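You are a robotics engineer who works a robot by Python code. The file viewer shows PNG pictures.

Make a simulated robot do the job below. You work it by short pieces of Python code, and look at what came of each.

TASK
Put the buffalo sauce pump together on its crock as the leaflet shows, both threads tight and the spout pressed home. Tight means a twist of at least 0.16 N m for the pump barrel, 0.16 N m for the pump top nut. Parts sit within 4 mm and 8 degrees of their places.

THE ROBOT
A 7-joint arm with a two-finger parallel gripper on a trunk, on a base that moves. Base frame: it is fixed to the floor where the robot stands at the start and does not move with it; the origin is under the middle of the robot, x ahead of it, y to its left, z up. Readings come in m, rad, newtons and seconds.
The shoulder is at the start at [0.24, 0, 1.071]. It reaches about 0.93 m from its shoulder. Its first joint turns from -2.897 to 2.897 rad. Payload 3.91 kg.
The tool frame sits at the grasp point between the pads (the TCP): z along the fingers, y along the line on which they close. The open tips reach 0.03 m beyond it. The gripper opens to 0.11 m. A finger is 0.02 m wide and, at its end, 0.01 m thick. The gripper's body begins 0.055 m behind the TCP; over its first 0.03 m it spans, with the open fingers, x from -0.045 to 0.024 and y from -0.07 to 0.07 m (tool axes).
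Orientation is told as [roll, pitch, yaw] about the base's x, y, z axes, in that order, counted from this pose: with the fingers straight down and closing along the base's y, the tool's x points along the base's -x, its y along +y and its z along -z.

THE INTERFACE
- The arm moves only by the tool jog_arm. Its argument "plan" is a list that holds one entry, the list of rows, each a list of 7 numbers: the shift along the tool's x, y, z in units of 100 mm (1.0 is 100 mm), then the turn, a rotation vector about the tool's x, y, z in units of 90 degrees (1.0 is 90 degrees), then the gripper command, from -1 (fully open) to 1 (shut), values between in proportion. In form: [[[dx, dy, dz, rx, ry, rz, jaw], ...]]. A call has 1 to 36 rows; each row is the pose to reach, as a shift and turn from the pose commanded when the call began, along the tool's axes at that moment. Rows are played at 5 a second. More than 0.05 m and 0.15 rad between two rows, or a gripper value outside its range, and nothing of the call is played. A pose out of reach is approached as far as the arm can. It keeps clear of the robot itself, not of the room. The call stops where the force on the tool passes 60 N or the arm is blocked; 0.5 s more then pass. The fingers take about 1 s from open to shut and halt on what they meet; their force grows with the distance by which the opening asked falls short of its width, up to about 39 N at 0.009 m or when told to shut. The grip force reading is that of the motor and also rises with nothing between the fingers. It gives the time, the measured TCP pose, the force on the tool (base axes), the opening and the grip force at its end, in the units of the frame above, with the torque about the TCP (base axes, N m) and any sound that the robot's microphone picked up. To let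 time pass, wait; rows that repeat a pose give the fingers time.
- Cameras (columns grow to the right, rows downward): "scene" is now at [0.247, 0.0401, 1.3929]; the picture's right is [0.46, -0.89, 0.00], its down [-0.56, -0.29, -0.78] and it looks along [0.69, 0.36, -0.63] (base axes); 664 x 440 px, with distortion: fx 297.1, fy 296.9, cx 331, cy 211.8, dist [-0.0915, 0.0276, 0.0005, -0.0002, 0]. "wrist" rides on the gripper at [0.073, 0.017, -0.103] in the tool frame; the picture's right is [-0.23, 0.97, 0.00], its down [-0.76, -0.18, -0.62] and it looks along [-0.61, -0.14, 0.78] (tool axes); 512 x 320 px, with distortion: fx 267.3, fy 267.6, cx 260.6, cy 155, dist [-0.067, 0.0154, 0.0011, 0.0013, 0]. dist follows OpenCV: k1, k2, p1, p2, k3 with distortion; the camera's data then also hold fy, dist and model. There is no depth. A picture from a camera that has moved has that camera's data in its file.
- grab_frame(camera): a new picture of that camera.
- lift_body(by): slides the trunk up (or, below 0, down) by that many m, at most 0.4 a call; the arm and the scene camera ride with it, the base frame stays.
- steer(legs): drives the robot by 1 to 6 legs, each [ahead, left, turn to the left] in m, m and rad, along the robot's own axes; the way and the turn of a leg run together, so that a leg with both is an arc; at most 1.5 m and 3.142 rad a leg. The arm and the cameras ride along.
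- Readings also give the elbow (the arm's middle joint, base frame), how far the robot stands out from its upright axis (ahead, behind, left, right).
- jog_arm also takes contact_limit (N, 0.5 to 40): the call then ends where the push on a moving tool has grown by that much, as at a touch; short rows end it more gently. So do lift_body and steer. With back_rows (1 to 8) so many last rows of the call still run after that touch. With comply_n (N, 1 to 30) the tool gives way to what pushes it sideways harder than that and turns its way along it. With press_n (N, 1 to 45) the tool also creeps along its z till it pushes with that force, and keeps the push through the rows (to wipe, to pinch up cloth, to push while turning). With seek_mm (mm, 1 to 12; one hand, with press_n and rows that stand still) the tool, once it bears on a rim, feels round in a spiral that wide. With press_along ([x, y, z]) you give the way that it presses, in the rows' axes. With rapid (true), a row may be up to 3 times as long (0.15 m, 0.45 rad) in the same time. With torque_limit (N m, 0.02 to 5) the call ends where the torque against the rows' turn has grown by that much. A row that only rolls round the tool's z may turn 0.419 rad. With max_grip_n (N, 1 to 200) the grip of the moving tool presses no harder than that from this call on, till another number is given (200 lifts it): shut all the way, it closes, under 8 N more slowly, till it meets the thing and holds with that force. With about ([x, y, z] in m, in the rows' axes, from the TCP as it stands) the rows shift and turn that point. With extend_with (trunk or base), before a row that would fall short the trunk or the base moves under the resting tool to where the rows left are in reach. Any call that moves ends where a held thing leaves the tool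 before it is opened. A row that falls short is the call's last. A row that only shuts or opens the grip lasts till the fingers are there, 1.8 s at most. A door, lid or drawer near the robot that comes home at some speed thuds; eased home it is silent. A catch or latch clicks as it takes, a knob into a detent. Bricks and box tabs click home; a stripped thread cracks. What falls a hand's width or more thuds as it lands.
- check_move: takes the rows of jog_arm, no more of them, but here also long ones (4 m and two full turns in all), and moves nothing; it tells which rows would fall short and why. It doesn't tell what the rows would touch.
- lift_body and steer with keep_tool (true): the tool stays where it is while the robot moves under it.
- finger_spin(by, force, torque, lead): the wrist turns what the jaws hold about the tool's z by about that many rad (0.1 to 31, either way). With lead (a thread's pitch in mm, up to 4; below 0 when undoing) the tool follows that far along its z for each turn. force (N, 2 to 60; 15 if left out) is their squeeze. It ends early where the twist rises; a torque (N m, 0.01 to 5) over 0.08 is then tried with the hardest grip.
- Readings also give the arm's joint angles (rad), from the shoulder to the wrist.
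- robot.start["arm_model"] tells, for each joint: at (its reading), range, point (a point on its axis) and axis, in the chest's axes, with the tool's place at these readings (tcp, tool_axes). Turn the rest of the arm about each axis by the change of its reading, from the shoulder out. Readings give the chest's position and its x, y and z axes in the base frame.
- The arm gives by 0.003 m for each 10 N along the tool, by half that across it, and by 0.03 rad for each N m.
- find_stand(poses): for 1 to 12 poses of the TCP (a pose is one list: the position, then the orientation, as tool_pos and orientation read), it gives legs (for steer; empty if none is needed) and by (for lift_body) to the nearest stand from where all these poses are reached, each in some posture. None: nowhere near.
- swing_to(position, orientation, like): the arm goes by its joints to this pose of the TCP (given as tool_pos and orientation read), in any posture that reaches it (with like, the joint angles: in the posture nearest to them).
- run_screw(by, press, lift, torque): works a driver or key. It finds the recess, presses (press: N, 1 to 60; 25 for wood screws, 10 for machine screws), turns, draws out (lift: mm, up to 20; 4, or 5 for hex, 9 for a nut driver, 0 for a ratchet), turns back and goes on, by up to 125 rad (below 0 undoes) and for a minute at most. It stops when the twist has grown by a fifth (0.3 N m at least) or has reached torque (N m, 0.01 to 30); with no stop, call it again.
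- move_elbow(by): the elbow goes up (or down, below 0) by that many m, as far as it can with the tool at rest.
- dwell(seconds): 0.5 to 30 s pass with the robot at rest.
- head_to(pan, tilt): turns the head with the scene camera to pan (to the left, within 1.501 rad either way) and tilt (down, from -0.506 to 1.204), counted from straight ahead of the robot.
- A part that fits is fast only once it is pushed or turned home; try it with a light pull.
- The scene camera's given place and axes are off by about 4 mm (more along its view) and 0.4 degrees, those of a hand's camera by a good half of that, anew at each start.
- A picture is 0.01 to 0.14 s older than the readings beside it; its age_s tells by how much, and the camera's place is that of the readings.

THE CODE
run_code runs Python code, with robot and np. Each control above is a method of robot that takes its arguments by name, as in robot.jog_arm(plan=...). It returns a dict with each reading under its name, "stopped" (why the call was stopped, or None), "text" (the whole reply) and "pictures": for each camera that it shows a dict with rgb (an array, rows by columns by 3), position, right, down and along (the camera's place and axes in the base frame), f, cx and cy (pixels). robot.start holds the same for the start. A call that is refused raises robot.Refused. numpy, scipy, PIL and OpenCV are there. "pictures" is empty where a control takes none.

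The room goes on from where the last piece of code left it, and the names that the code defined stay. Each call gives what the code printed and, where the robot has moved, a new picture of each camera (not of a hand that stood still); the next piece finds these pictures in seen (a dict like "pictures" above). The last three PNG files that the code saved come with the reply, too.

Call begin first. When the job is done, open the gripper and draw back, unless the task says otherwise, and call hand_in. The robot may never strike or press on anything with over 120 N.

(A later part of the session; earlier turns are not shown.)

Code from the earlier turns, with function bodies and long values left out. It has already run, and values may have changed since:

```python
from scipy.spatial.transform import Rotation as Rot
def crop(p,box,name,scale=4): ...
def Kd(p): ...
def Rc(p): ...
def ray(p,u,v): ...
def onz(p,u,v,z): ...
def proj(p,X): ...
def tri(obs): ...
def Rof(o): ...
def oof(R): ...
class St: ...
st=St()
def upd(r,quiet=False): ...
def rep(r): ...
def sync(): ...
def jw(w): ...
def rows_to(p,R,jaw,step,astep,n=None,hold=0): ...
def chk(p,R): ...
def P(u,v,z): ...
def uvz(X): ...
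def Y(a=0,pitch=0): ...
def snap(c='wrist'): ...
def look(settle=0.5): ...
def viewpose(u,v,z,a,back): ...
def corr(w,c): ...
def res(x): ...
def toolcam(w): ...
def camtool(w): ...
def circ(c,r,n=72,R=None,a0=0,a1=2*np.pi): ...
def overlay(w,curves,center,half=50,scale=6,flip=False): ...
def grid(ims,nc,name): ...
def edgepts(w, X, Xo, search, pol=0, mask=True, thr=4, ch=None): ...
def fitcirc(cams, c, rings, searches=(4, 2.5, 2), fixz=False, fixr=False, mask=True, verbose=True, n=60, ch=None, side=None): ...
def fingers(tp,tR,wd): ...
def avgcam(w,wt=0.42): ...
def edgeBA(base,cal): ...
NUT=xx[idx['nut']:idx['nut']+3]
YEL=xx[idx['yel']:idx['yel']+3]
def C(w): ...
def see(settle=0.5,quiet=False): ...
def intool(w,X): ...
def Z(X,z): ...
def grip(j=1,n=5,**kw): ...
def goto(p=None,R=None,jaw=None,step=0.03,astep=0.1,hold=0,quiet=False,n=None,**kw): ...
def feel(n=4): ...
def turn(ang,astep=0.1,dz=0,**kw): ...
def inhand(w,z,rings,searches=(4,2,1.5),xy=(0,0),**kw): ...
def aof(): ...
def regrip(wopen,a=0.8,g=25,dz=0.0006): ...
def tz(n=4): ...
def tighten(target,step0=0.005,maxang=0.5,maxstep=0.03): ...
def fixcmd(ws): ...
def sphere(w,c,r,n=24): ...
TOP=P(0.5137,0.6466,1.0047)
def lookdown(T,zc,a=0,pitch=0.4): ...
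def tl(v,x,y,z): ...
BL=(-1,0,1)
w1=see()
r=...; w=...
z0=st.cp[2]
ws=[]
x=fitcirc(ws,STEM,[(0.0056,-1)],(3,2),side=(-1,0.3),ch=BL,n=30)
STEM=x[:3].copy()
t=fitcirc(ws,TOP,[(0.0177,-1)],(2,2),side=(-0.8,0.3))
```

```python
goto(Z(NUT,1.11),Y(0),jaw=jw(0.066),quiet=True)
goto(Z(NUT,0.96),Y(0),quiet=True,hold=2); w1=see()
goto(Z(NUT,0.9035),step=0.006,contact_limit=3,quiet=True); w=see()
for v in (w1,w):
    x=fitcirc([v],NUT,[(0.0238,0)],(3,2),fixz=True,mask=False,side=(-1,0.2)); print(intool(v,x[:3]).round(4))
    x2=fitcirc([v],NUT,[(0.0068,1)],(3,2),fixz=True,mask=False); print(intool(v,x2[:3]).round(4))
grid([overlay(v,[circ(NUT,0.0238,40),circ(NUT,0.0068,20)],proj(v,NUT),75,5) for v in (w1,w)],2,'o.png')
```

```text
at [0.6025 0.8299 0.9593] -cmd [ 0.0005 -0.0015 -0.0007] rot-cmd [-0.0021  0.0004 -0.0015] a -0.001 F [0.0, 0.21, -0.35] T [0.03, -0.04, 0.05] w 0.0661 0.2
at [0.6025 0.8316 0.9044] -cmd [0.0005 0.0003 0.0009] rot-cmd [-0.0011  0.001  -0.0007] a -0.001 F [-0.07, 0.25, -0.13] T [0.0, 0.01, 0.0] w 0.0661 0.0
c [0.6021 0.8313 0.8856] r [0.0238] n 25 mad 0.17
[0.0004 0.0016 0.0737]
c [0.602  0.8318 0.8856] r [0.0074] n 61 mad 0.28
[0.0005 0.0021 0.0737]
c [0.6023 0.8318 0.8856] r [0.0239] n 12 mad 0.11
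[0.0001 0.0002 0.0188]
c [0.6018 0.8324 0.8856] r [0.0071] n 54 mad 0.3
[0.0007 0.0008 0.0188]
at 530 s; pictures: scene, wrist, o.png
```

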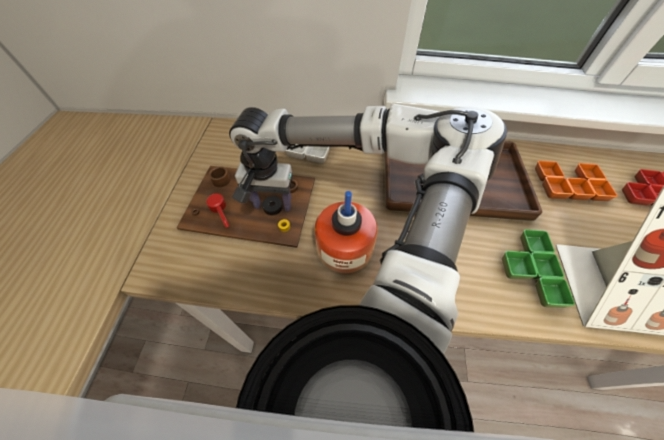

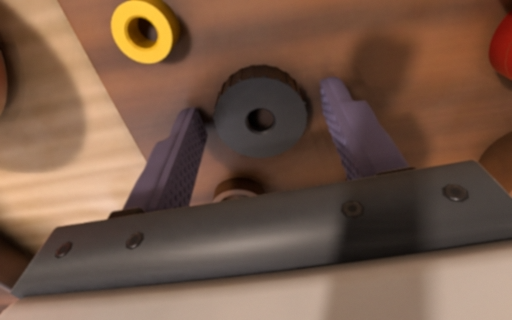

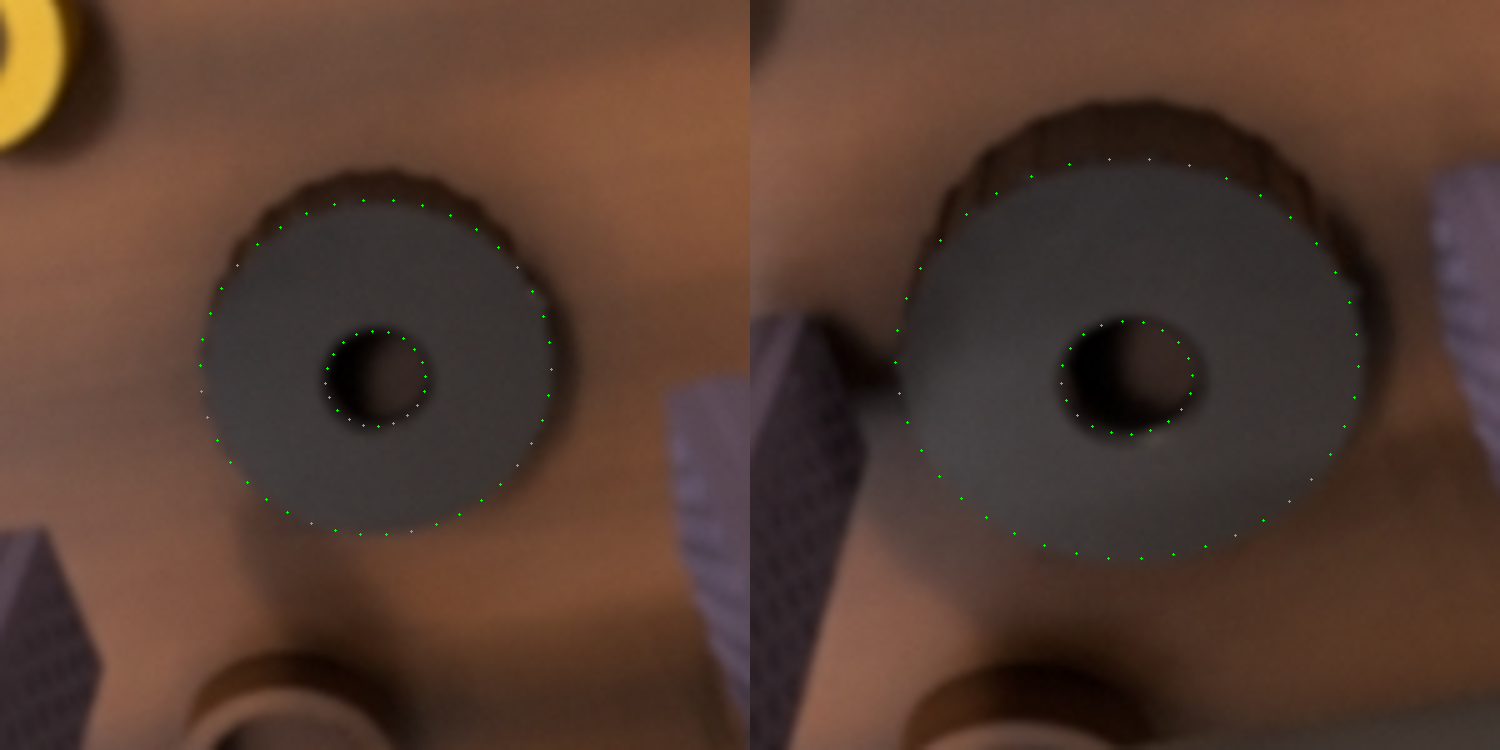

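```python
goto(st.cp+P(-0.0002,0.0005,0),n=1,quiet=True)
grip(jw(0.056),4); grip(1,6,max_grip_n=22); w0=see()
goto(st.cp+[0,0,0.02],step=0.005,contact_limit=5,quiet=True)
goto(Z(st.cp,1.125),step=0.02,quiet=True); w1=see()
goto(Z(STEM,1.125),Y(0),step=0.02,quiet=True); w=see()
for v in (w0,w1,w):
    x=inhand(v,0.018,[(0.0238,0)],fixz=True,side=(-1,0.2)); x2=inhand(v,0.018,[(0.0072,0)],fixz=True,searches=(2.5,2))
s=fitcirc([w],STEM,[(0.0058,-1)],(3,2),side=(-1,1),ch=BL,n=30,fixz=True,mask=False); print(intool(w,s[:3]))
grid([overlay(v,[circ(tl(v,0,0,0.018),0.0238,40,v['aR']),circ(tl(v,0,0,0.018),0.0072,20,v['aR'])],(260,95),70,4) for v in (w0,w1,w)],3,'o.png')
```

```text
t 531.6 p [0.9104, 0.4734, 0.9047] o [-0.002, 0.0, -0.465] F [0.2, 0.9, -0.3] T [-0.01, -0.02, 0.01] w 0.0572 gf 0.0 stop None q [0.517, 1.637, -1.751, 1.939, -1.573, 1.382, -1.703]
   >> mean force: [0.04, -0.06, -0.02]
   >> joints allow a turn about the tool's z of: [4.712, -1.222]
t 533.6 p [0.9104, 0.4734, 0.9046] o [-0.002, 0.0, -0.465] F [0.6, -0.7, -0.3] T [0.0, -0.01, 0.0] w 0.0462 gf 18.9 stop None q [0.517, 1.637, -1.751, 1.939, -1.573, 1.382, -1.703]
   >> mean force: [0.03, -0.07, 0.0]
   >> joints allow a turn about the tool's z of: [4.712, -1.222]
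at [0.6024 0.8317 0.9044] -cmd [ 0.0006 -0.0001  0.0009] rot-cmd [-0.0011  0.0009 -0.0007] a -0.001 F [0.03, 0.26, 0.12] T [0.04, 0.01, 0.01] w 0.0462 18.5
at [0.6015 0.831  1.1244] -cmd [-0.0003 -0.0009 -0.0006] rot-cmd [-0.0019  0.0012 -0.0014] a -0.001 F [-0.09, -0.21, -0.42] T [0.0, 0.02, 0.02] w 0.0462 19.2
at [0.5132 0.6472 1.125 ] -cmd [-0.001   0.0006  0.    ] rot-cmd [-0.0029  0.0017 -0.0018] a -0.002 F [0.15, 0.17, -0.44] T [-0.03, 0.01, -0.01] w 0.0462 18.7
in tool [ 0.0004 -0.0001  0.018 ] r [0.0238] world [0.602  0.8316 0.8864]
in tool [0.0003 0.0002 0.018 ] r [0.0077] world [0.6021 0.8319 0.8864]
in tool [0.0006 0.     0.018 ] r [0.0238] world [0.6008 0.8309 1.1064]
in tool [0.0014 0.0003 0.018 ] r [0.0065] world [0.6    0.8312 1.1064]
in tool [ 0.0007 -0.0002  0.018 ] r [0.024] world [0.5124 0.647  1.107 ]
in tool [0.0014 0.0003 0.018 ] r [0.0065] world [0.5117 0.6475 1.107 ]
c [0.5243 0.6451 1.0564] r [0.0147] n 7 mad 0.29
[-0.01120411 -0.00185468  0.06857558]
at 542 s; pictures: scene, wrist, o.png
```

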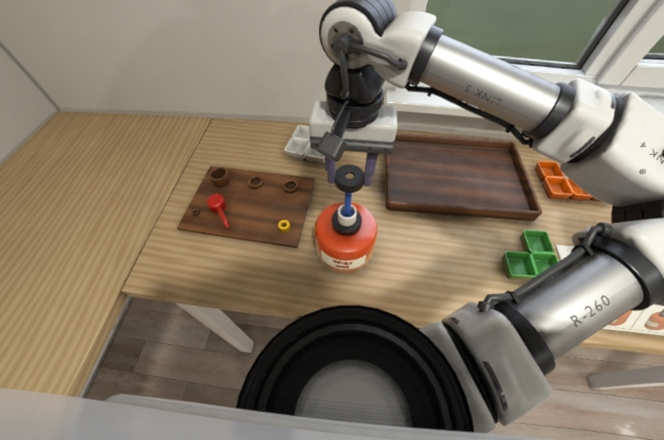

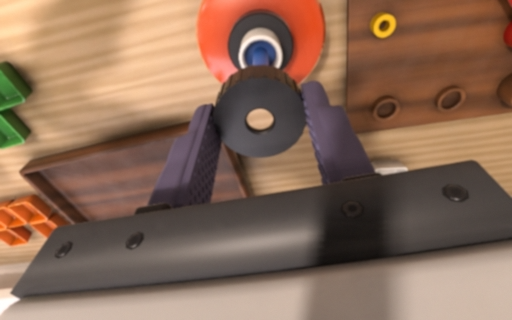

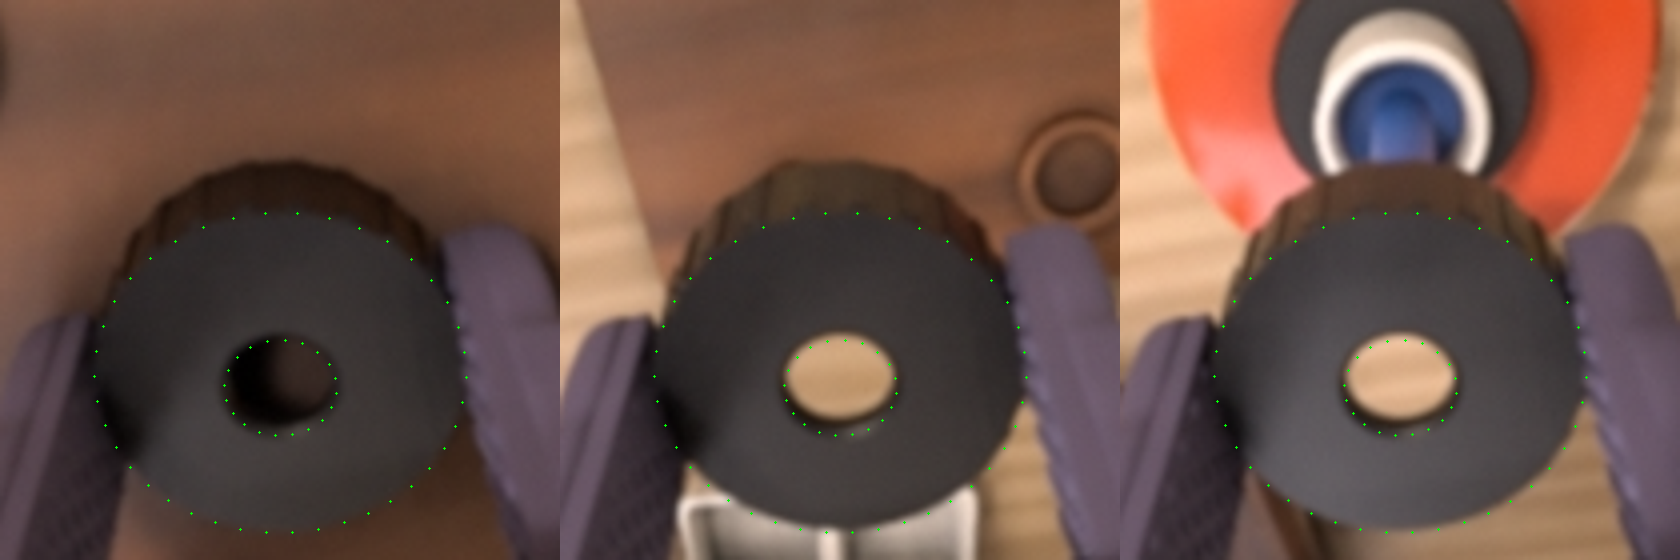

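```python
AX=P(0.5140,0.6466,0)
off=-Y(0.8)@np.array([0.0004,0,0])
goto(Z(AX+off,1.11),Y(0.8),quiet=True); w0=see()
t=fitcirc([w0],TOP,[(0.0177,-1),(0.0134,1)],(2.5,2),fixz=True,fixr=True,mask=False,side=(0.1,1)); print(intool(w0,t[:3]).round(4))
r=goto(Z(st.cp,1.083),step=0.004,contact_limit=2.5,quiet=True); w1=see()
if not r['stopped']:
    r=goto(Z(st.cp,1.069),step=0.001,contact_limit=2.5); w=see()
grid([overlay(v,[circ(STEM,0.0056,20)],(260,95),70,4) for v in (w0,w1,w)],3,'o.png')
```

```text
at [0.5148 0.6464 1.1093] -cmd [ 0.0005 -0.0005 -0.0007] rot-cmd [-0.0008  0.0003 -0.0041] a 0.796 F [0.22, 0.3, -0.18] T [0.01, 0.01, -0.01] w 0.0462 18.7
c [0.5137 0.6461 1.0047] r [0.0177 0.0134] n 57 mad 0.42
[0.0009 0.0006 0.1046]
at [0.5137 0.6463 1.0827] -cmd [-0.0006 -0.0006 -0.0003] rot-cmd [-0.0009 -0.0006 -0.0026] a 0.797 F [0.0, -0.04, -0.52] T [0.03, 0.0, 0.02] w 0.0462 18.7
t 549.8 p [0.7504, 0.3482, 1.0684] o [-0.001, -0.002, 0.332] F [0.1, -0.3, -1.1] T [0.01, 0.05, -0.03] w 0.0462 gf 18.5 stop None q [1.148, 1.7, -1.264, 2.337, -1.262, 1.698, -2.691]
   >> joints allow a turn about the tool's z of: [2.443, -0.349]
at [0.5145 0.6471 1.0684] -cmd [ 0.0002  0.0002 -0.0006] rot-cmd [-0.0012 -0.0003 -0.0028] a 0.797 F [-0.05, 0.07, -0.3] T [0.01, -0.01, -0.01] w 0.0462 18.6
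at 550 s; pictures: scene, wrist, o.png
```

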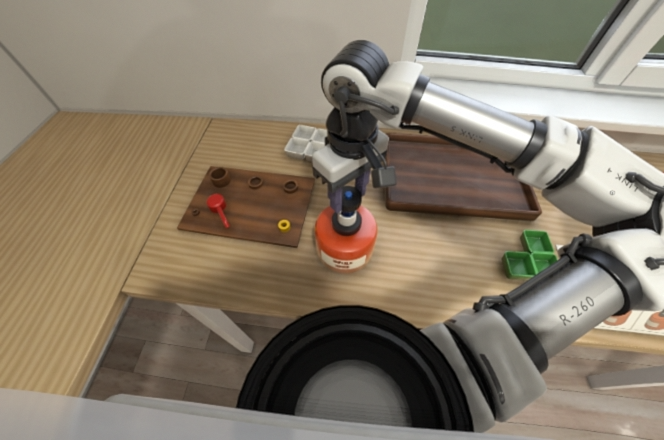

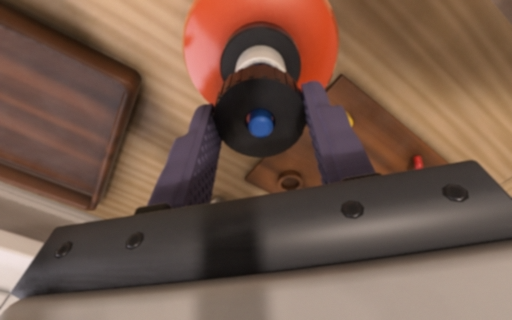

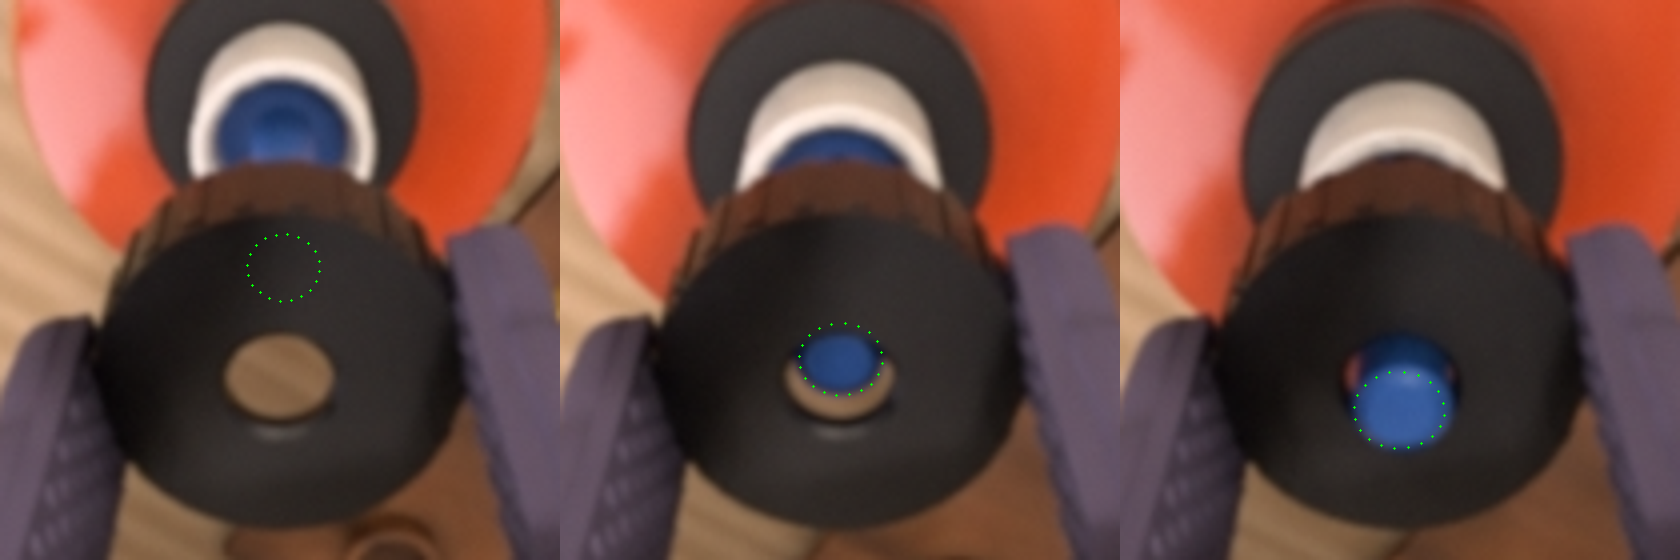

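```python
goto(st.cp+st.cR@np.array([0.0001,0.0003,0]),n=1,quiet=True)
r=goto(Z(st.cp,1.047),step=0.004,contact_limit=3,quiet=True); w1=see()
if not r['stopped']:
    r=goto(Z(st.cp,1.026),step=0.001,contact_limit=3); w=see()
goto(n=6,press_n=4,quiet=True); feel(3)
crop(snap('scene'),(300,160,395,275),'s.png',6)
```

```text
at [0.5145 0.6463 1.0464] -cmd [ 0.0005 -0.0008 -0.0006] rot-cmd [-0.0014 -0.0008 -0.0035] a 0.796 F [0.03, -0.28, -0.59] T [-0.02, -0.01, -0.02] w 0.0462 19.1
t 555.1 p [0.7489, 0.3478, 1.0382] o [-0.003, -0.002, 0.332] F [-0.8, -0.7, -0.2] T [-0.03, -0.01, -0.01] w 0.0462 gf 18.7 stop stopped in row 9: the force on the tool changed by as much as was asked; the commanded pose now lies on the row's line, as far along as the tool got q [1.152, 1.665, -1.339, 2.367, -1.34, 1.665, -2.684]
   >> joints allow a turn about the tool's z of: [3.491, -0.349]
   >> stopped in row 9: the force on the tool changed by as much as was asked; the commanded pose now lies on the row's line, as far along as the tool got
at [0.5138 0.6464 1.0385] -cmd [-0.0002 -0.0006  0.0003] rot-cmd [-0.0024 -0.0007 -0.004 ] a 0.796 F [-0.39, 0.03, -0.38] T [-0.01, 0.02, 0.0] w 0.0462 19.3
p [0.5134 0.6467 1.0382] F uvz [ 0.01 -0.18  5.21] T uvz [-0.006  0.027 -0.007]
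at 559 s; pictures: scene, wrist, s.png
```

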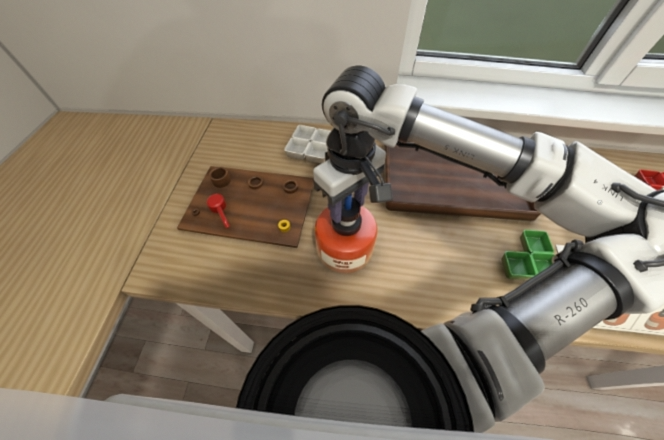

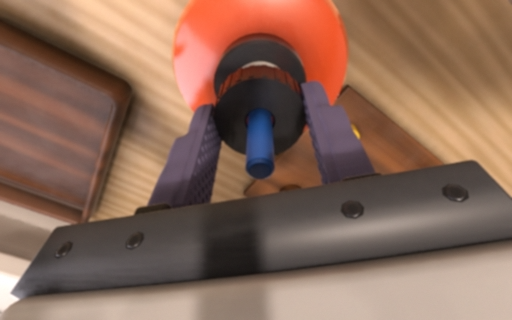

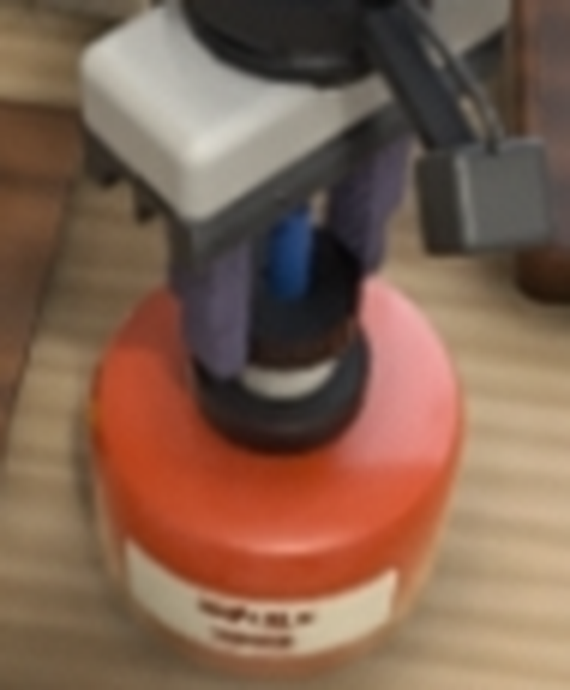

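```python
r=turn(1.75,press_n=4,torque_limit=0.11); feel(2)
if not r['stopped']: r=turn(1.75,press_n=4,torque_limit=0.11); feel(2)
w=see()
```

```text
t 562.6 p [0.7483, 0.347, 1.0379] o [-0.001, 0.0, -1.414] F [0.3, -0.4, 3.4] T [0.02, -0.03, 0.06] w 0.0462 gf 18.8 stop None q [1.19, 1.85, -1.414, 2.367, -1.264, 1.48, -0.99]
   >> joints allow a turn about the tool's z of: [1.745, -2.094]
p [0.5132 0.6457 1.0379] F uvz [0.17 0.07 3.1 ] T uvz [-0.009  0.029  0.04 ]
t 567.7 p [0.7491, 0.3477, 1.0375] o [-0.003, -0.001, 3.115] F [0.8, 0.5, 2.5] T [0.0, 0.03, 0.01] w 0.0462 gf 19.1 stop None q [1.223, 2.11, -1.51, 2.368, -1.138, 1.232, 0.667]
   >> joints allow a turn about the tool's z of: [0.0, -3.84]
p [0.5136 0.6467 1.0375] F uvz [0.61 0.45 3.14] T uvz [0.011 0.022 0.025]
at [0.5135 0.6465 1.0374] -cmd [-0.0004 -0.0005  0.0007] rot-cmd [ 0.002  -0.0012 -0.0044] a 3.579 F [0.56, -0.14, 2.78] T [0.05, -0.04, 0.05] w 0.0462 19.3
at 569 s; pictures: scene, wrist
```

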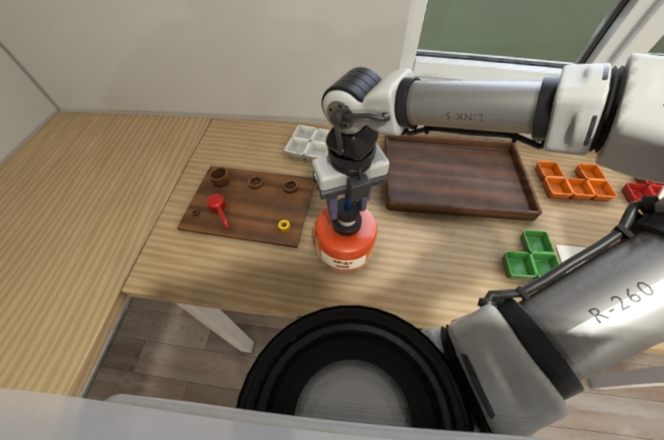

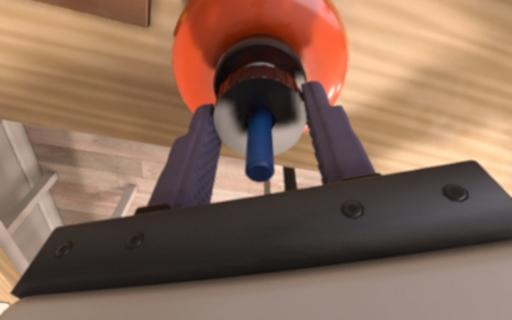

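```python
AX=P(0.5141,0.6470,0)
def gauge():
    w=see(quiet=True)
    zs=w['ap'][2]-1.0564
    x=fitcirc([w],tl(w,0,0,zs),[(0.0058,-1)],(4,2),side=(-1,0.2),ch=BL,n=30,fixz=True,mask=False,verbose=False)
    uv=proj(w,x[:3]); print('   z',round(w['ap'][2],4),'stem px',uv.round(1),'in tool',intool(w,x[:3]).round(4)); return w
gauge()
for k in range(2):
    regrip(0.062,dz=0.0012,g=20); feel(1); gauge()
    r=turn(1.5,astep=0.07,press_n=4,torque_limit=0.11,quiet=True); feel(1)
    if not r['stopped']: r=turn(1.5,astep=0.07,press_n=4,torque_limit=0.11,quiet=True); feel(2)
    w=gauge(); print(st.last['joint angles'])
    if r['stopped']: break
```

```text
z 1.0374 stem px [259.5 171.2] in tool [-0.0006 -0.0002 -0.019 ]
regripped 0.0462 18.5 a 0.8
p [0.5143 0.6479 1.038 ] F uvz [-0.16  0.31  0.04] T uvz [0.009 0.027 0.   ]
   z 1.0379 stem px [259.5 170.3] in tool [-0.0006 -0.0002 -0.0185]
p [0.5147 0.6462 1.0374] F uvz [ 0.26 -0.14  5.34] T uvz [-0.018  0.058  0.04 ]
p [0.5142 0.646  1.0372] F uvz [-1.89  0.05  3.15] T uvz [0.004 0.002 0.03 ]
   z 1.0361 stem px [259.2 172.7] in tool [-0.0003 -0.0003 -0.0203]
[1.199, 1.904, -1.443, 2.368, -1.244, 1.421, 0.239]
regripped 0.0456 18.6 a 0.8
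p [0.5137 0.6459 1.0363] F uvz [-0.06 -0.26 -0.49] T uvz [-0.004  0.054 -0.01 ]
   z 1.0356 stem px [259.9 175.2] in tool [-0.0012 -0.0002 -0.0207]
p [0.5143 0.6462 1.0356] F uvz [0.52 0.36 2.91] T uvz [-0.009 -0.004  0.03 ]
p [0.5141 0.647  1.0328] F uvz [0.33 0.37 5.38] T uvz [-0.011  0.011  0.02 ]
   z 1.0331 stem px [259.7 177.4] in tool [-0.     -0.     -0.0233]
[1.196, 1.906, -1.449, 2.368, -1.248, 1.415, 0.244]
at 609 s; pictures: scene, wrist
```

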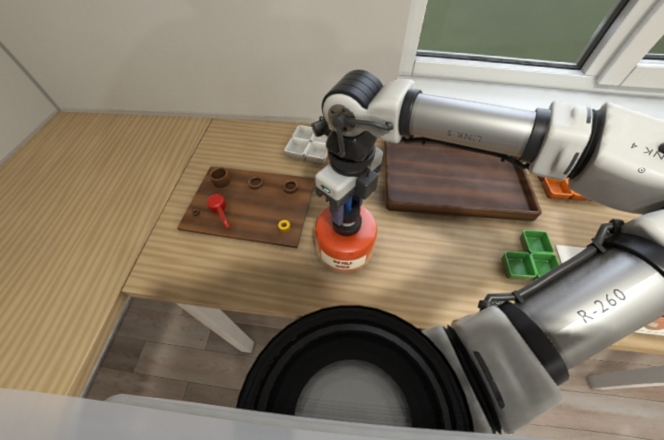

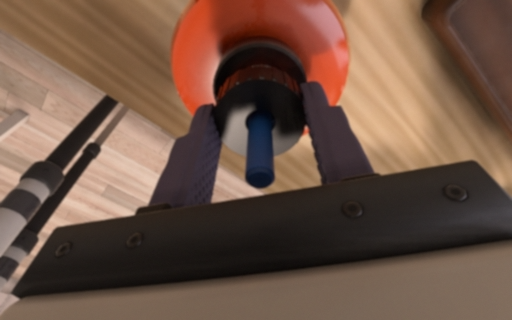

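```python
for k in range(4):
    regrip(0.062,dz=0.0017,g=20); gauge()
    r=turn(1.5,astep=0.05,press_n=4,torque_limit=0.11,quiet=True); feel(1)
    if not r['stopped']: r=turn(1.5,astep=0.05,press_n=4,torque_limit=0.11,quiet=True); feel(2)
    w=gauge()
    if r['stopped']: break
crop(snap('scene'),(300,160,395,275),'s.png',6)
```

```text
regripped 0.0461 19.4 a 0.8
   z 1.0335 stem px [260.  176.6] in tool [-0.      0.0001 -0.0229]
p [0.514  0.6467 1.034 ] F uvz [0.94 0.2  3.  ] T uvz [0.   0.   0.05]
p [0.5144 0.6465 1.0339] F uvz [0.26 0.19 5.76] T uvz [-0.022  0.022  0.055]
   z 1.0329 stem px [260. 179.] in tool [-0.0007 -0.0001 -0.0235]
regripped 0.0463 16.9 a 0.8
   z 1.0327 stem px [259.4 179.5] in tool [-0.0007 -0.0003 -0.0237]
p [0.5141 0.6463 1.0331] F uvz [0.28 4.04 2.86] T uvz [-0.067 -0.    -0.01 ]
p [0.5156 0.647  1.0307] F uvz [2.69 3.23 3.18] T uvz [0.031 0.06  0.04 ]
   z 1.0315 stem px [259.5 181.3] in tool [-0.0006 -0.0003 -0.0249]
regripped 0.0461 19.6 a 0.8
   z 1.0318 stem px [259.4 183.2] in tool [-0.0018 -0.0006 -0.0246]
p [0.5127 0.6475 1.0309] F uvz [0.78 3.89 2.59] T uvz [-0.072  0.009  0.07 ]
p [0.5144 0.6483 1.0316] F uvz [3.11 2.34 6.1 ] T uvz [0.15  0.081 0.105]
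   z 1.0301 stem px [260.2 184.6] in tool [-0.001  -0.0001 -0.0263]
regripped 0.0458 18.7 a 0.8
   z 1.0284 stem px [259.  182.8] in tool [ 0.0017  0.0001 -0.028 ]
t 685.3 p [0.7481, 0.3469, 1.0286] o [0.001, -0.002, 0.271] F [-0.6, 0.6, 0.7] T [-0.02, 0.02, -0.14] w 0.0458 gf 18.2 stop stopped in row 3: the torque grew by the amount asked; the commanded pose is now the measured one q [1.15, 1.606, -1.347, 2.377, -1.384, 1.698, -2.615]
   >> joints allow a turn about the tool's z of: [4.363, -0.349]
   >> stopped in row 3: the torque grew by the amount asked; the commanded pose is now the measured one
p [0.5131 0.6456 1.0286] F uvz [0.29 0.17 0.39] T uvz [-0.022  0.022 -0.15 ]
   z 1.0293 stem px [260.3 185.1] in tool [-0.0005  0.0001 -0.0271]
at 686 s; pictures: scene, wrist, s.png
```

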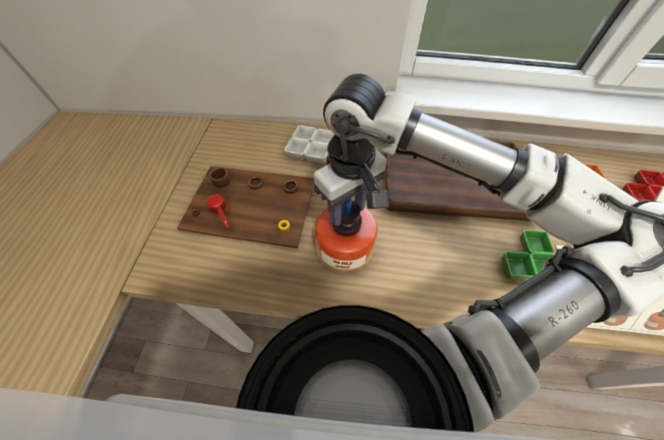

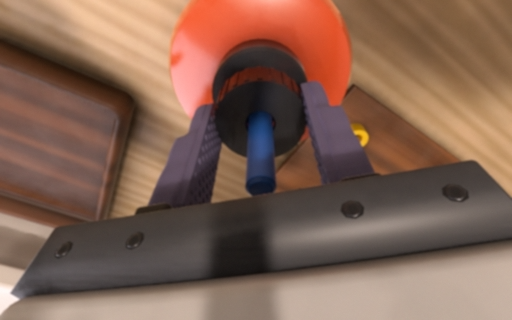

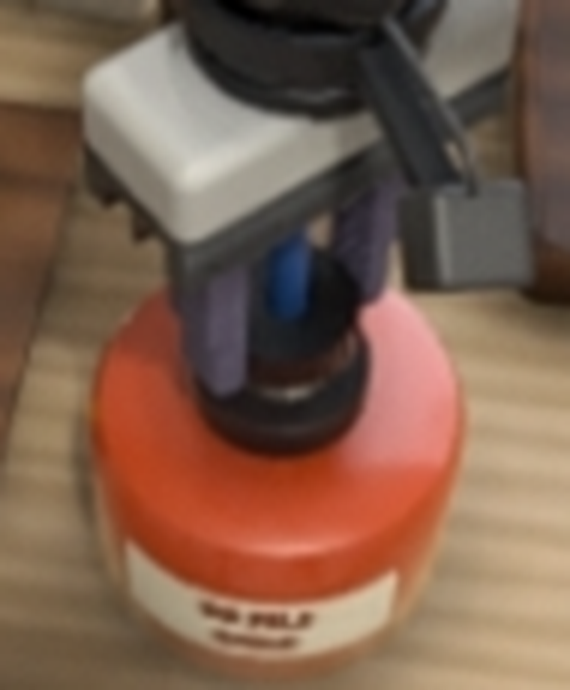

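```python
st.cp=st.p.copy(); st.cR=st.R.copy()
turn(0.005,n=2,quiet=True); print(tz(2))
grip(1,3,max_grip_n=30)
goto(n=8,press_n=8,quiet=True); f,t=feel(3)
lg=tighten(0.225,step0=0.004,maxang=0.4,maxstep=0.02)
print(tz(8))
```

```text
(np.float64(-0.11), array([0.09, 0.28, 0.13]))
t 688.4 p [0.7481, 0.3469, 1.0286] o [0.001, -0.002, 0.273] F [-0.3, 0.4, 0.9] T [0.0, -0.02, -0.02] w 0.0457 gf 30.4 stop None q [1.148, 1.606, -1.347, 2.377, -1.384, 1.7, -2.616]
   >> mean force: [-0.26, 0.08, 0.44]
   >> joints allow a turn about the tool's z of: [4.363, -0.349]
p [0.5131 0.6455 1.0286] F uvz [ 0.04 -0.1   7.96] T uvz [ 0.07   0.076 -0.023]
0.004 T 0.038 F [ 0.5 -0.8 10.2] q7 -2.621 yaw 0.274
0.008 T 0.17 F [ 0.4 -1.4  7.8] q7 -2.616 yaw 0.268
0.01 T 0.148 F [ 0.2 -1.3  7.6] q7 -2.615 yaw 0.268
0.013 T 0.172 F [-2.4 -1.   9.9] q7 -2.615 yaw 0.265
0.015 T 0.15 F [-2.1 -1.1 10. ] q7 -2.615 yaw 0.265
0.019 T 0.16 F [ 0.4 -1.1  7.5] q7 -2.608 yaw 0.262
0.026 T 0.178 F [0.  1.  7.7] q7 -2.602 yaw 0.252
0.036 T 0.168 F [ 0.3 -1.9  7.7] q7 -2.585 yaw 0.24
0.053 T 0.2 F [0.  1.9 7.5] q7 -2.576 yaw 0.227
0.073 T 0.183 F [ 0.3 -1.2 10.2] q7 -2.555 yaw 0.208
0.093 T 0.222 F [ 0.3 -0.8 10.1] q7 -2.534 yaw 0.186
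0.113 T 0.24 F [0.2 1.9 9.9] q7 -2.519 yaw 0.172
(np.float64(0.22625), array([ 0.83375,  1.69375, 10.16625]))
at 729 s; pictures: scene, wrist
```

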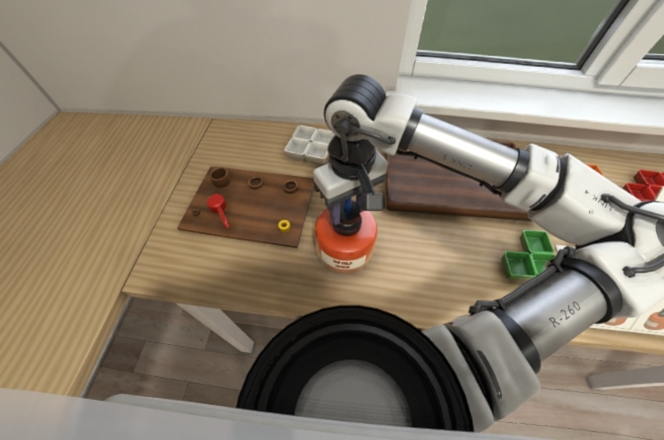

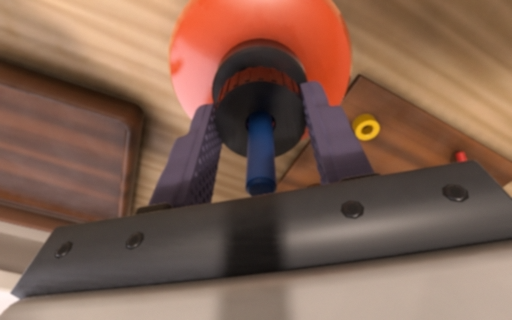

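```python
turn(0.03,n=4,quiet=True); print(tz(8))
goto(st.cp+[0,0,0.002],st.cR@Rot.from_rotvec([0,0,-0.005]).as_matrix(),n=2,quiet=True); print(tz(2))
grip(jw(0.07),4)
goto(Z(st.cp,1.11),step=0.012,quiet=True)
goto(jaw=-1,n=4,quiet=True)
ws=[]
for a in (0.8,0,-0.9,-1.8):
    goto(Z(TOP,1.115),Y(a),astep=0.14,quiet=True); ws.append(see())
fixcmd(ws)
x=fitcirc(ws,STEM,[(0.0056,-1)],(3,2),side=(-1,0.3),ch=BL,n=30); STEM=x[:3].copy()
t=fitcirc(ws,Z(TOP,1.01),[(0.0238,0)],(3,2),side=(-1,0.0))
grid([overlay(w,[circ(x[:3],x[3],16),circ(t[:3],t[3],30)],proj(w,STEM-[0,0,0.03]),50,5) for w in ws],2,'o.png')
goto(Z(TOP,1.12),Y(0),astep=0.14,quiet=True)
```

```text
(np.float64(0.255), array([ 0.84   ,  1.35625, 10.01375]))
(np.float64(0.26), array([0.615, 2.025, 4.79 ]))
t 737.5 p [0.7479, 0.3471, 1.0285] o [0.0, -0.006, 0.141] F [-0.9, 0.2, -0.2] T [0.0, 0.02, -0.02] w 0.0695 gf 0.0 stop None q [1.155, 1.613, -1.349, 2.382, -1.384, 1.684, -2.487]
   >> mean force: [0.09, 0.24, 0.13]
   >> joints allow a turn about the tool's z of: [4.363, -0.524]
at [0.5135 0.6466 1.1138] -cmd [-0.0002  0.     -0.0012] rot-cmd [-0.0024  0.0016  0.0048] a 0.805 F [0.08, 0.38, 0.07] T [0.0, -0.03, 0.01] w 0.1095 0.1
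at [0.5134 0.6468 1.1134] -cmd [-0.0003  0.0002 -0.0016] rot-cmd [-0.0023  0.0049  0.0071] a 0.007 F [0.27, 0.03, 0.09] T [0.0, 0.01, -0.02] w 0.1095 0.0
at [0.5134 0.6471 1.1157] -cmd [-0.0003  0.0005  0.0007] rot-cmd [-0.0032  0.004   0.0074] a -0.893 F [-0.01, -0.41, 0.2] T [0.01, -0.03, -0.03] w 0.1095 0.1
at [0.5144 0.6474 1.1141] -cmd [ 0.0007  0.0008 -0.0009] rot-cmd [ 0.0022 -0.0009 -0.0013] a -1.801 F [-0.11, 0.17, 0.2] T [0.03, -0.01, -0.03] w 0.1095 0.0
fix [-0.      0.0004 -0.0008] [-0.0014  0.0024  0.0045]
c [0.5133 0.6463 1.0544] r [0.006] n 72 mad 0.36
c [0.5136 0.6464 1.0094] r [0.0237] n 101 mad 0.36
at 752 s; pictures: scene, wrist, o.png
```

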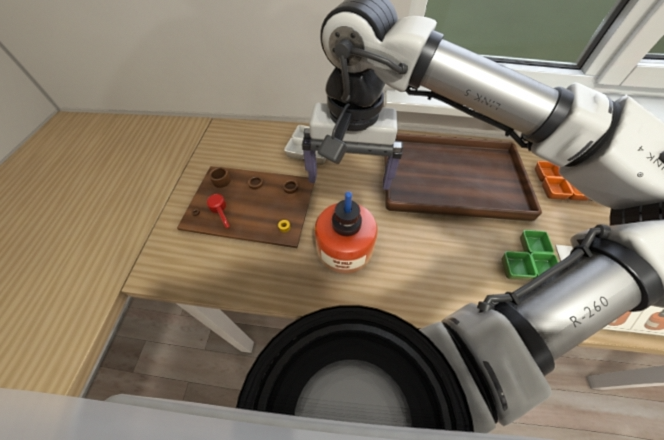

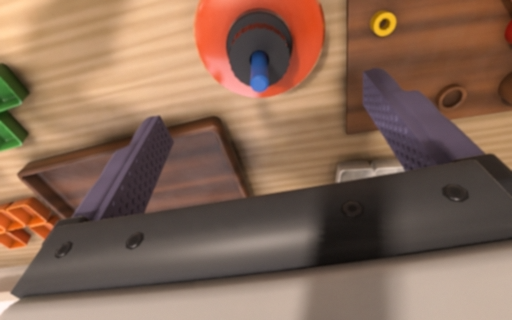

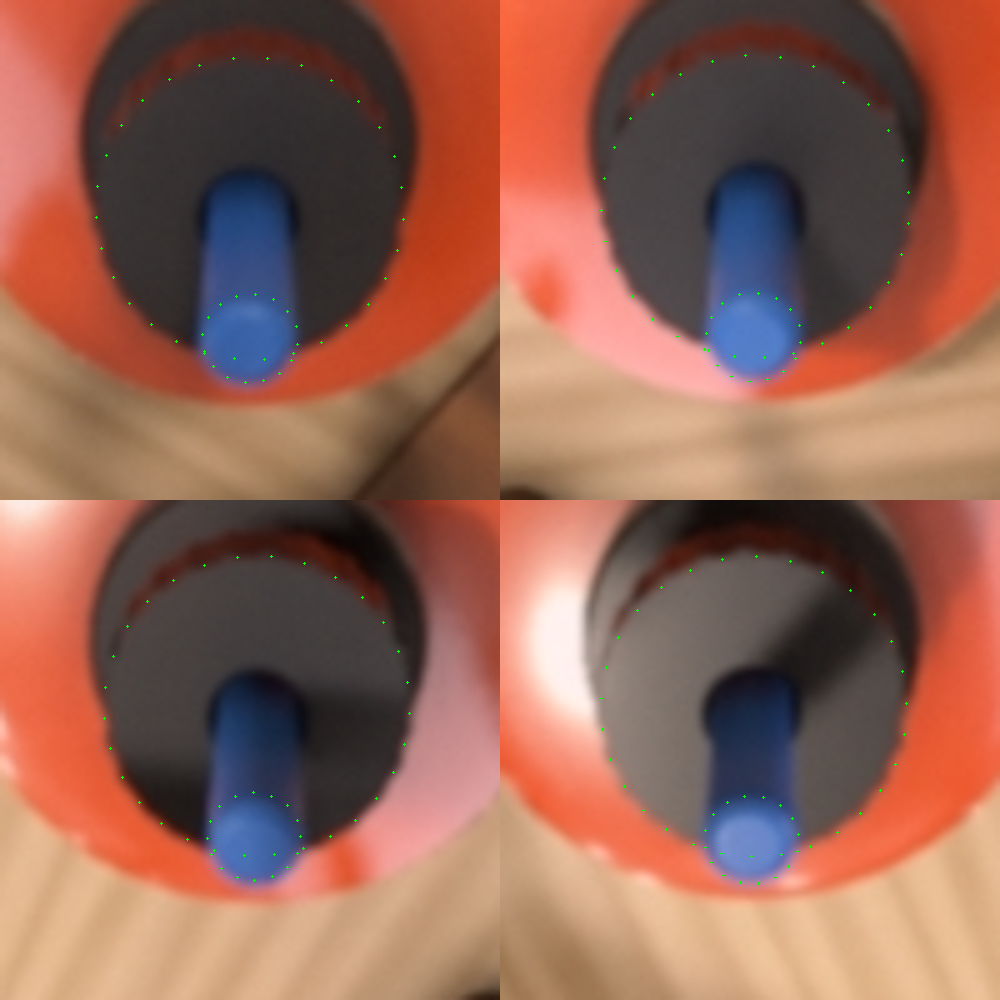

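```python
def clear():
    e=np.array(st.last['elbow']); wr=st.p-0.205*st.R[:,2]; X=Z(TOP,1.06)
    t=np.clip(np.dot(X-e,wr-e)/np.dot(wr-e,wr-e),0,1); d=np.linalg.norm(e+t*(wr-e)-X)
    print('elbow',uvz(e),'wrist',uvz(wr),'forearm axis to pump top',round(d,3)); return d
goto(Z(YEL,1.12),Y(-1.2),jaw=jw(0.046),quiet=True); clear()
goto(Z(YEL,0.97),quiet=True,hold=2); w1=see(); clear()
x=fitcirc([w1],YEL,[(0.0133,-1),(0.0064,1)],(3,2),fixz=True,mask=False); print(intool(w1,x[:3]).round(4))
```

```text
elbow [0.4685 0.4383 1.2917] wrist [0.5491 0.7909 1.327 ] forearm axis to pump top 0.251
at [0.5485 0.7909 0.9696] -cmd [-0.0001 -0.0004 -0.0004] rot-cmd [0.0026 0.0007 0.0045] a -1.195 F [-0.11, 0.1, 0.45] T [0.01, 0.0, -0.01] w 0.0455 0.0
elbow [0.4881 0.4385 1.2292] wrist [0.5489 0.79   1.1751] forearm axis to pump top 0.136
c [0.5484 0.7923 0.8826] r [0.0131 0.0067] n 121 mad 0.12
[0.0011 0.0004 0.087 ]
at 757 s; pictures: scene, wrist
```

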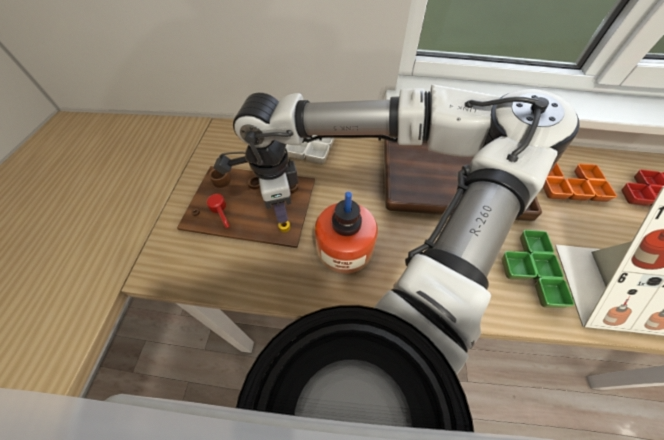

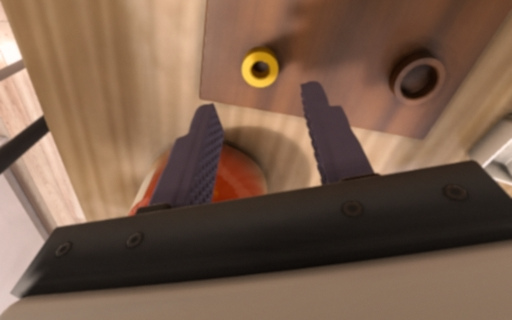

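```python
r=robot.move_elbow(by=0.05); upd(r); clear()
goto(Z(YEL+P(0,0.0004,0),0.93),step=0.008,contact_limit=3,quiet=True); clear()
goto(Z(st.cp,0.9035),step=0.005,contact_limit=3,quiet=True); w=see(); clear()
x=fitcirc([w],YEL,[(0.0131,-1),(0.0067,1)],(3,2),fixz=True,mask=False); print(intool(w,x[:3]).round(4))
```

```text
t 757.4 p [0.8449, 0.4603, 0.97] o [0.0, 0.002, -1.66] F [-0.1, 0.6, 0.0] T [-0.01, 0.02, 0.01] w 0.0455 gf 0.1 stop None q [0.661, 1.922, -1.721, 2.175, -1.354, 1.253, -0.476]
elbow [0.4819 0.4528 1.2824] wrist [0.5489 0.79   1.175 ] forearm axis to pump top 0.154
elbow [0.4932 0.4502 1.243 ] wrist [0.551  0.7918 1.1348] forearm axis to pump top 0.117
at [0.5497 0.7921 0.9034] -cmd [ 0.0011  0.0004 -0.0001] rot-cmd [ 0.0019 -0.0008  0.0048] a -1.195 F [-0.4, -0.16, 0.08] T [0.02, -0.04, -0.02] w 0.0455 0.1
elbow [0.4983 0.4524 1.2297] wrist [0.5499 0.7918 1.1092] forearm axis to pump top 0.097
c [0.5496 0.7927 0.8826] r [0.0131 0.0067] n 111 mad 0.15
[0.0005 0.0001 0.0208]
at 761 s; pictures: scene, wrist
```

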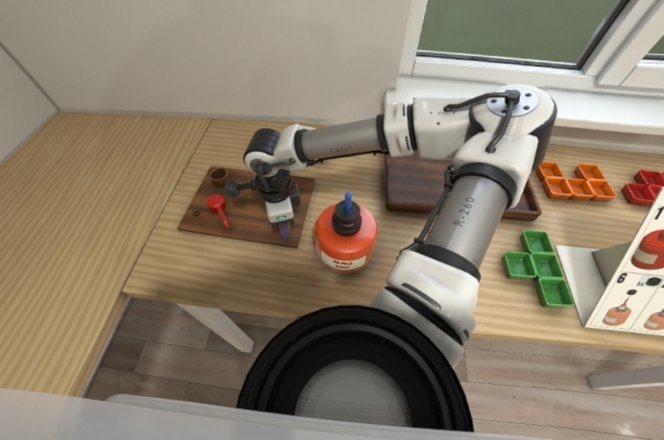

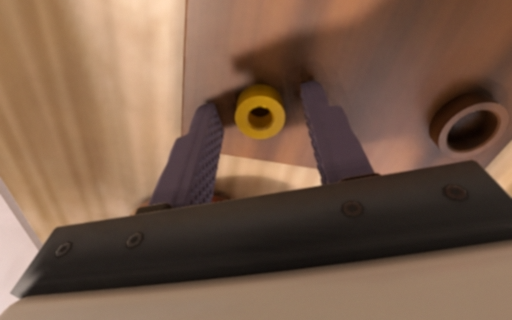

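```python
grip(jw(0.035),4); grip(1,6,max_grip_n=15); w0=see()
goto(st.cp+[0,0,0.02],step=0.005,contact_limit=5,quiet=True)
goto(Z(st.cp,1.135),step=0.02,quiet=True); w1=see()
goto(Z(STEM,1.135),Y(0),step=0.02,quiet=True); w=see()
YC=(1,0.6,-1.6)
for v in (w0,w1,w):
    x=inhand(v,0.0208,[(0.0131,-1),(0.0067,1)],fixz=True,searches=(3,2))
grid([overlay(v,[circ(tl(v,0,0,0.0208),0.0131,40,v['aR']),circ(tl(v,0,0,0.0208),0.0067,20,v['aR']),circ(STEM,0.0058,20)],(260,90),55,5) for v in (w0,w1,w)],3,'o.png')
```

```text
t 762.8 p [0.8466, 0.4615, 0.9043] o [0.0, 0.0, -1.667] F [0.1, -0.5, 0.8] T [-0.01, -0.02, 0.03] w 0.0347 gf 0.0 stop None q [0.623, 1.785, -1.843, 2.162, -1.538, 1.225, -0.417]
   >> mean force: [-0.3, 0.11, 0.03]
   >> joints allow a turn about the tool's z of: [3.491, -2.443]
t 765.0 p [0.8466, 0.4615, 0.9042] o [0.0, 0.0, -1.667] F [0.0, 1.2, -0.3] T [-0.01, 0.0, 0.03] w 0.0248 gf 14.8 stop None q [0.623, 1.785, -1.843, 2.162, -1.538, 1.225, -0.417]
   >> mean force: [-0.12, 0.18, 0.02]
   >> joints allow a turn about the tool's z of: [3.491, -2.443]
at [0.5487 0.7916 0.9049] -cmd [ 0.0001 -0.0001  0.0014] rot-cmd [ 0.0008 -0.0004 -0.0015] a -1.202 F [0.06, 0.05, 0.06] T [-0.02, 0.01, 0.04] w 0.0248 15.3
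at [0.5477 0.7917 1.1342] -cmd [-0.001   0.     -0.0008] rot-cmd [ 0.0015 -0.      0.0004] a -1.2 F [0.14, -0.4, -0.13] T [-0.03, 0.02, 0.01] w 0.0248 14.9
at [0.5143 0.6464 1.1349] -cmd [ 0.001   0.     -0.0001] rot-cmd [ 0.001  -0.0011 -0.0016] a -0.002 F [0.61, -0.61, -0.2] T [-0.02, 0.0, 0.05] w 0.0248 14.6
in tool [0.0002 0.0003 0.0208] r [0.0131 0.007 ] world [0.5489 0.7919 0.8841]
in tool [-0.0004  0.0003  0.0208] r [0.0133 0.0066] world [0.5481 0.7915 1.1134]
in tool [0.0005 0.0002 0.0208] r [0.013  0.0063] world [0.5138 0.6466 1.1141]
at 773 s; pictures: scene, wrist, o.png
```

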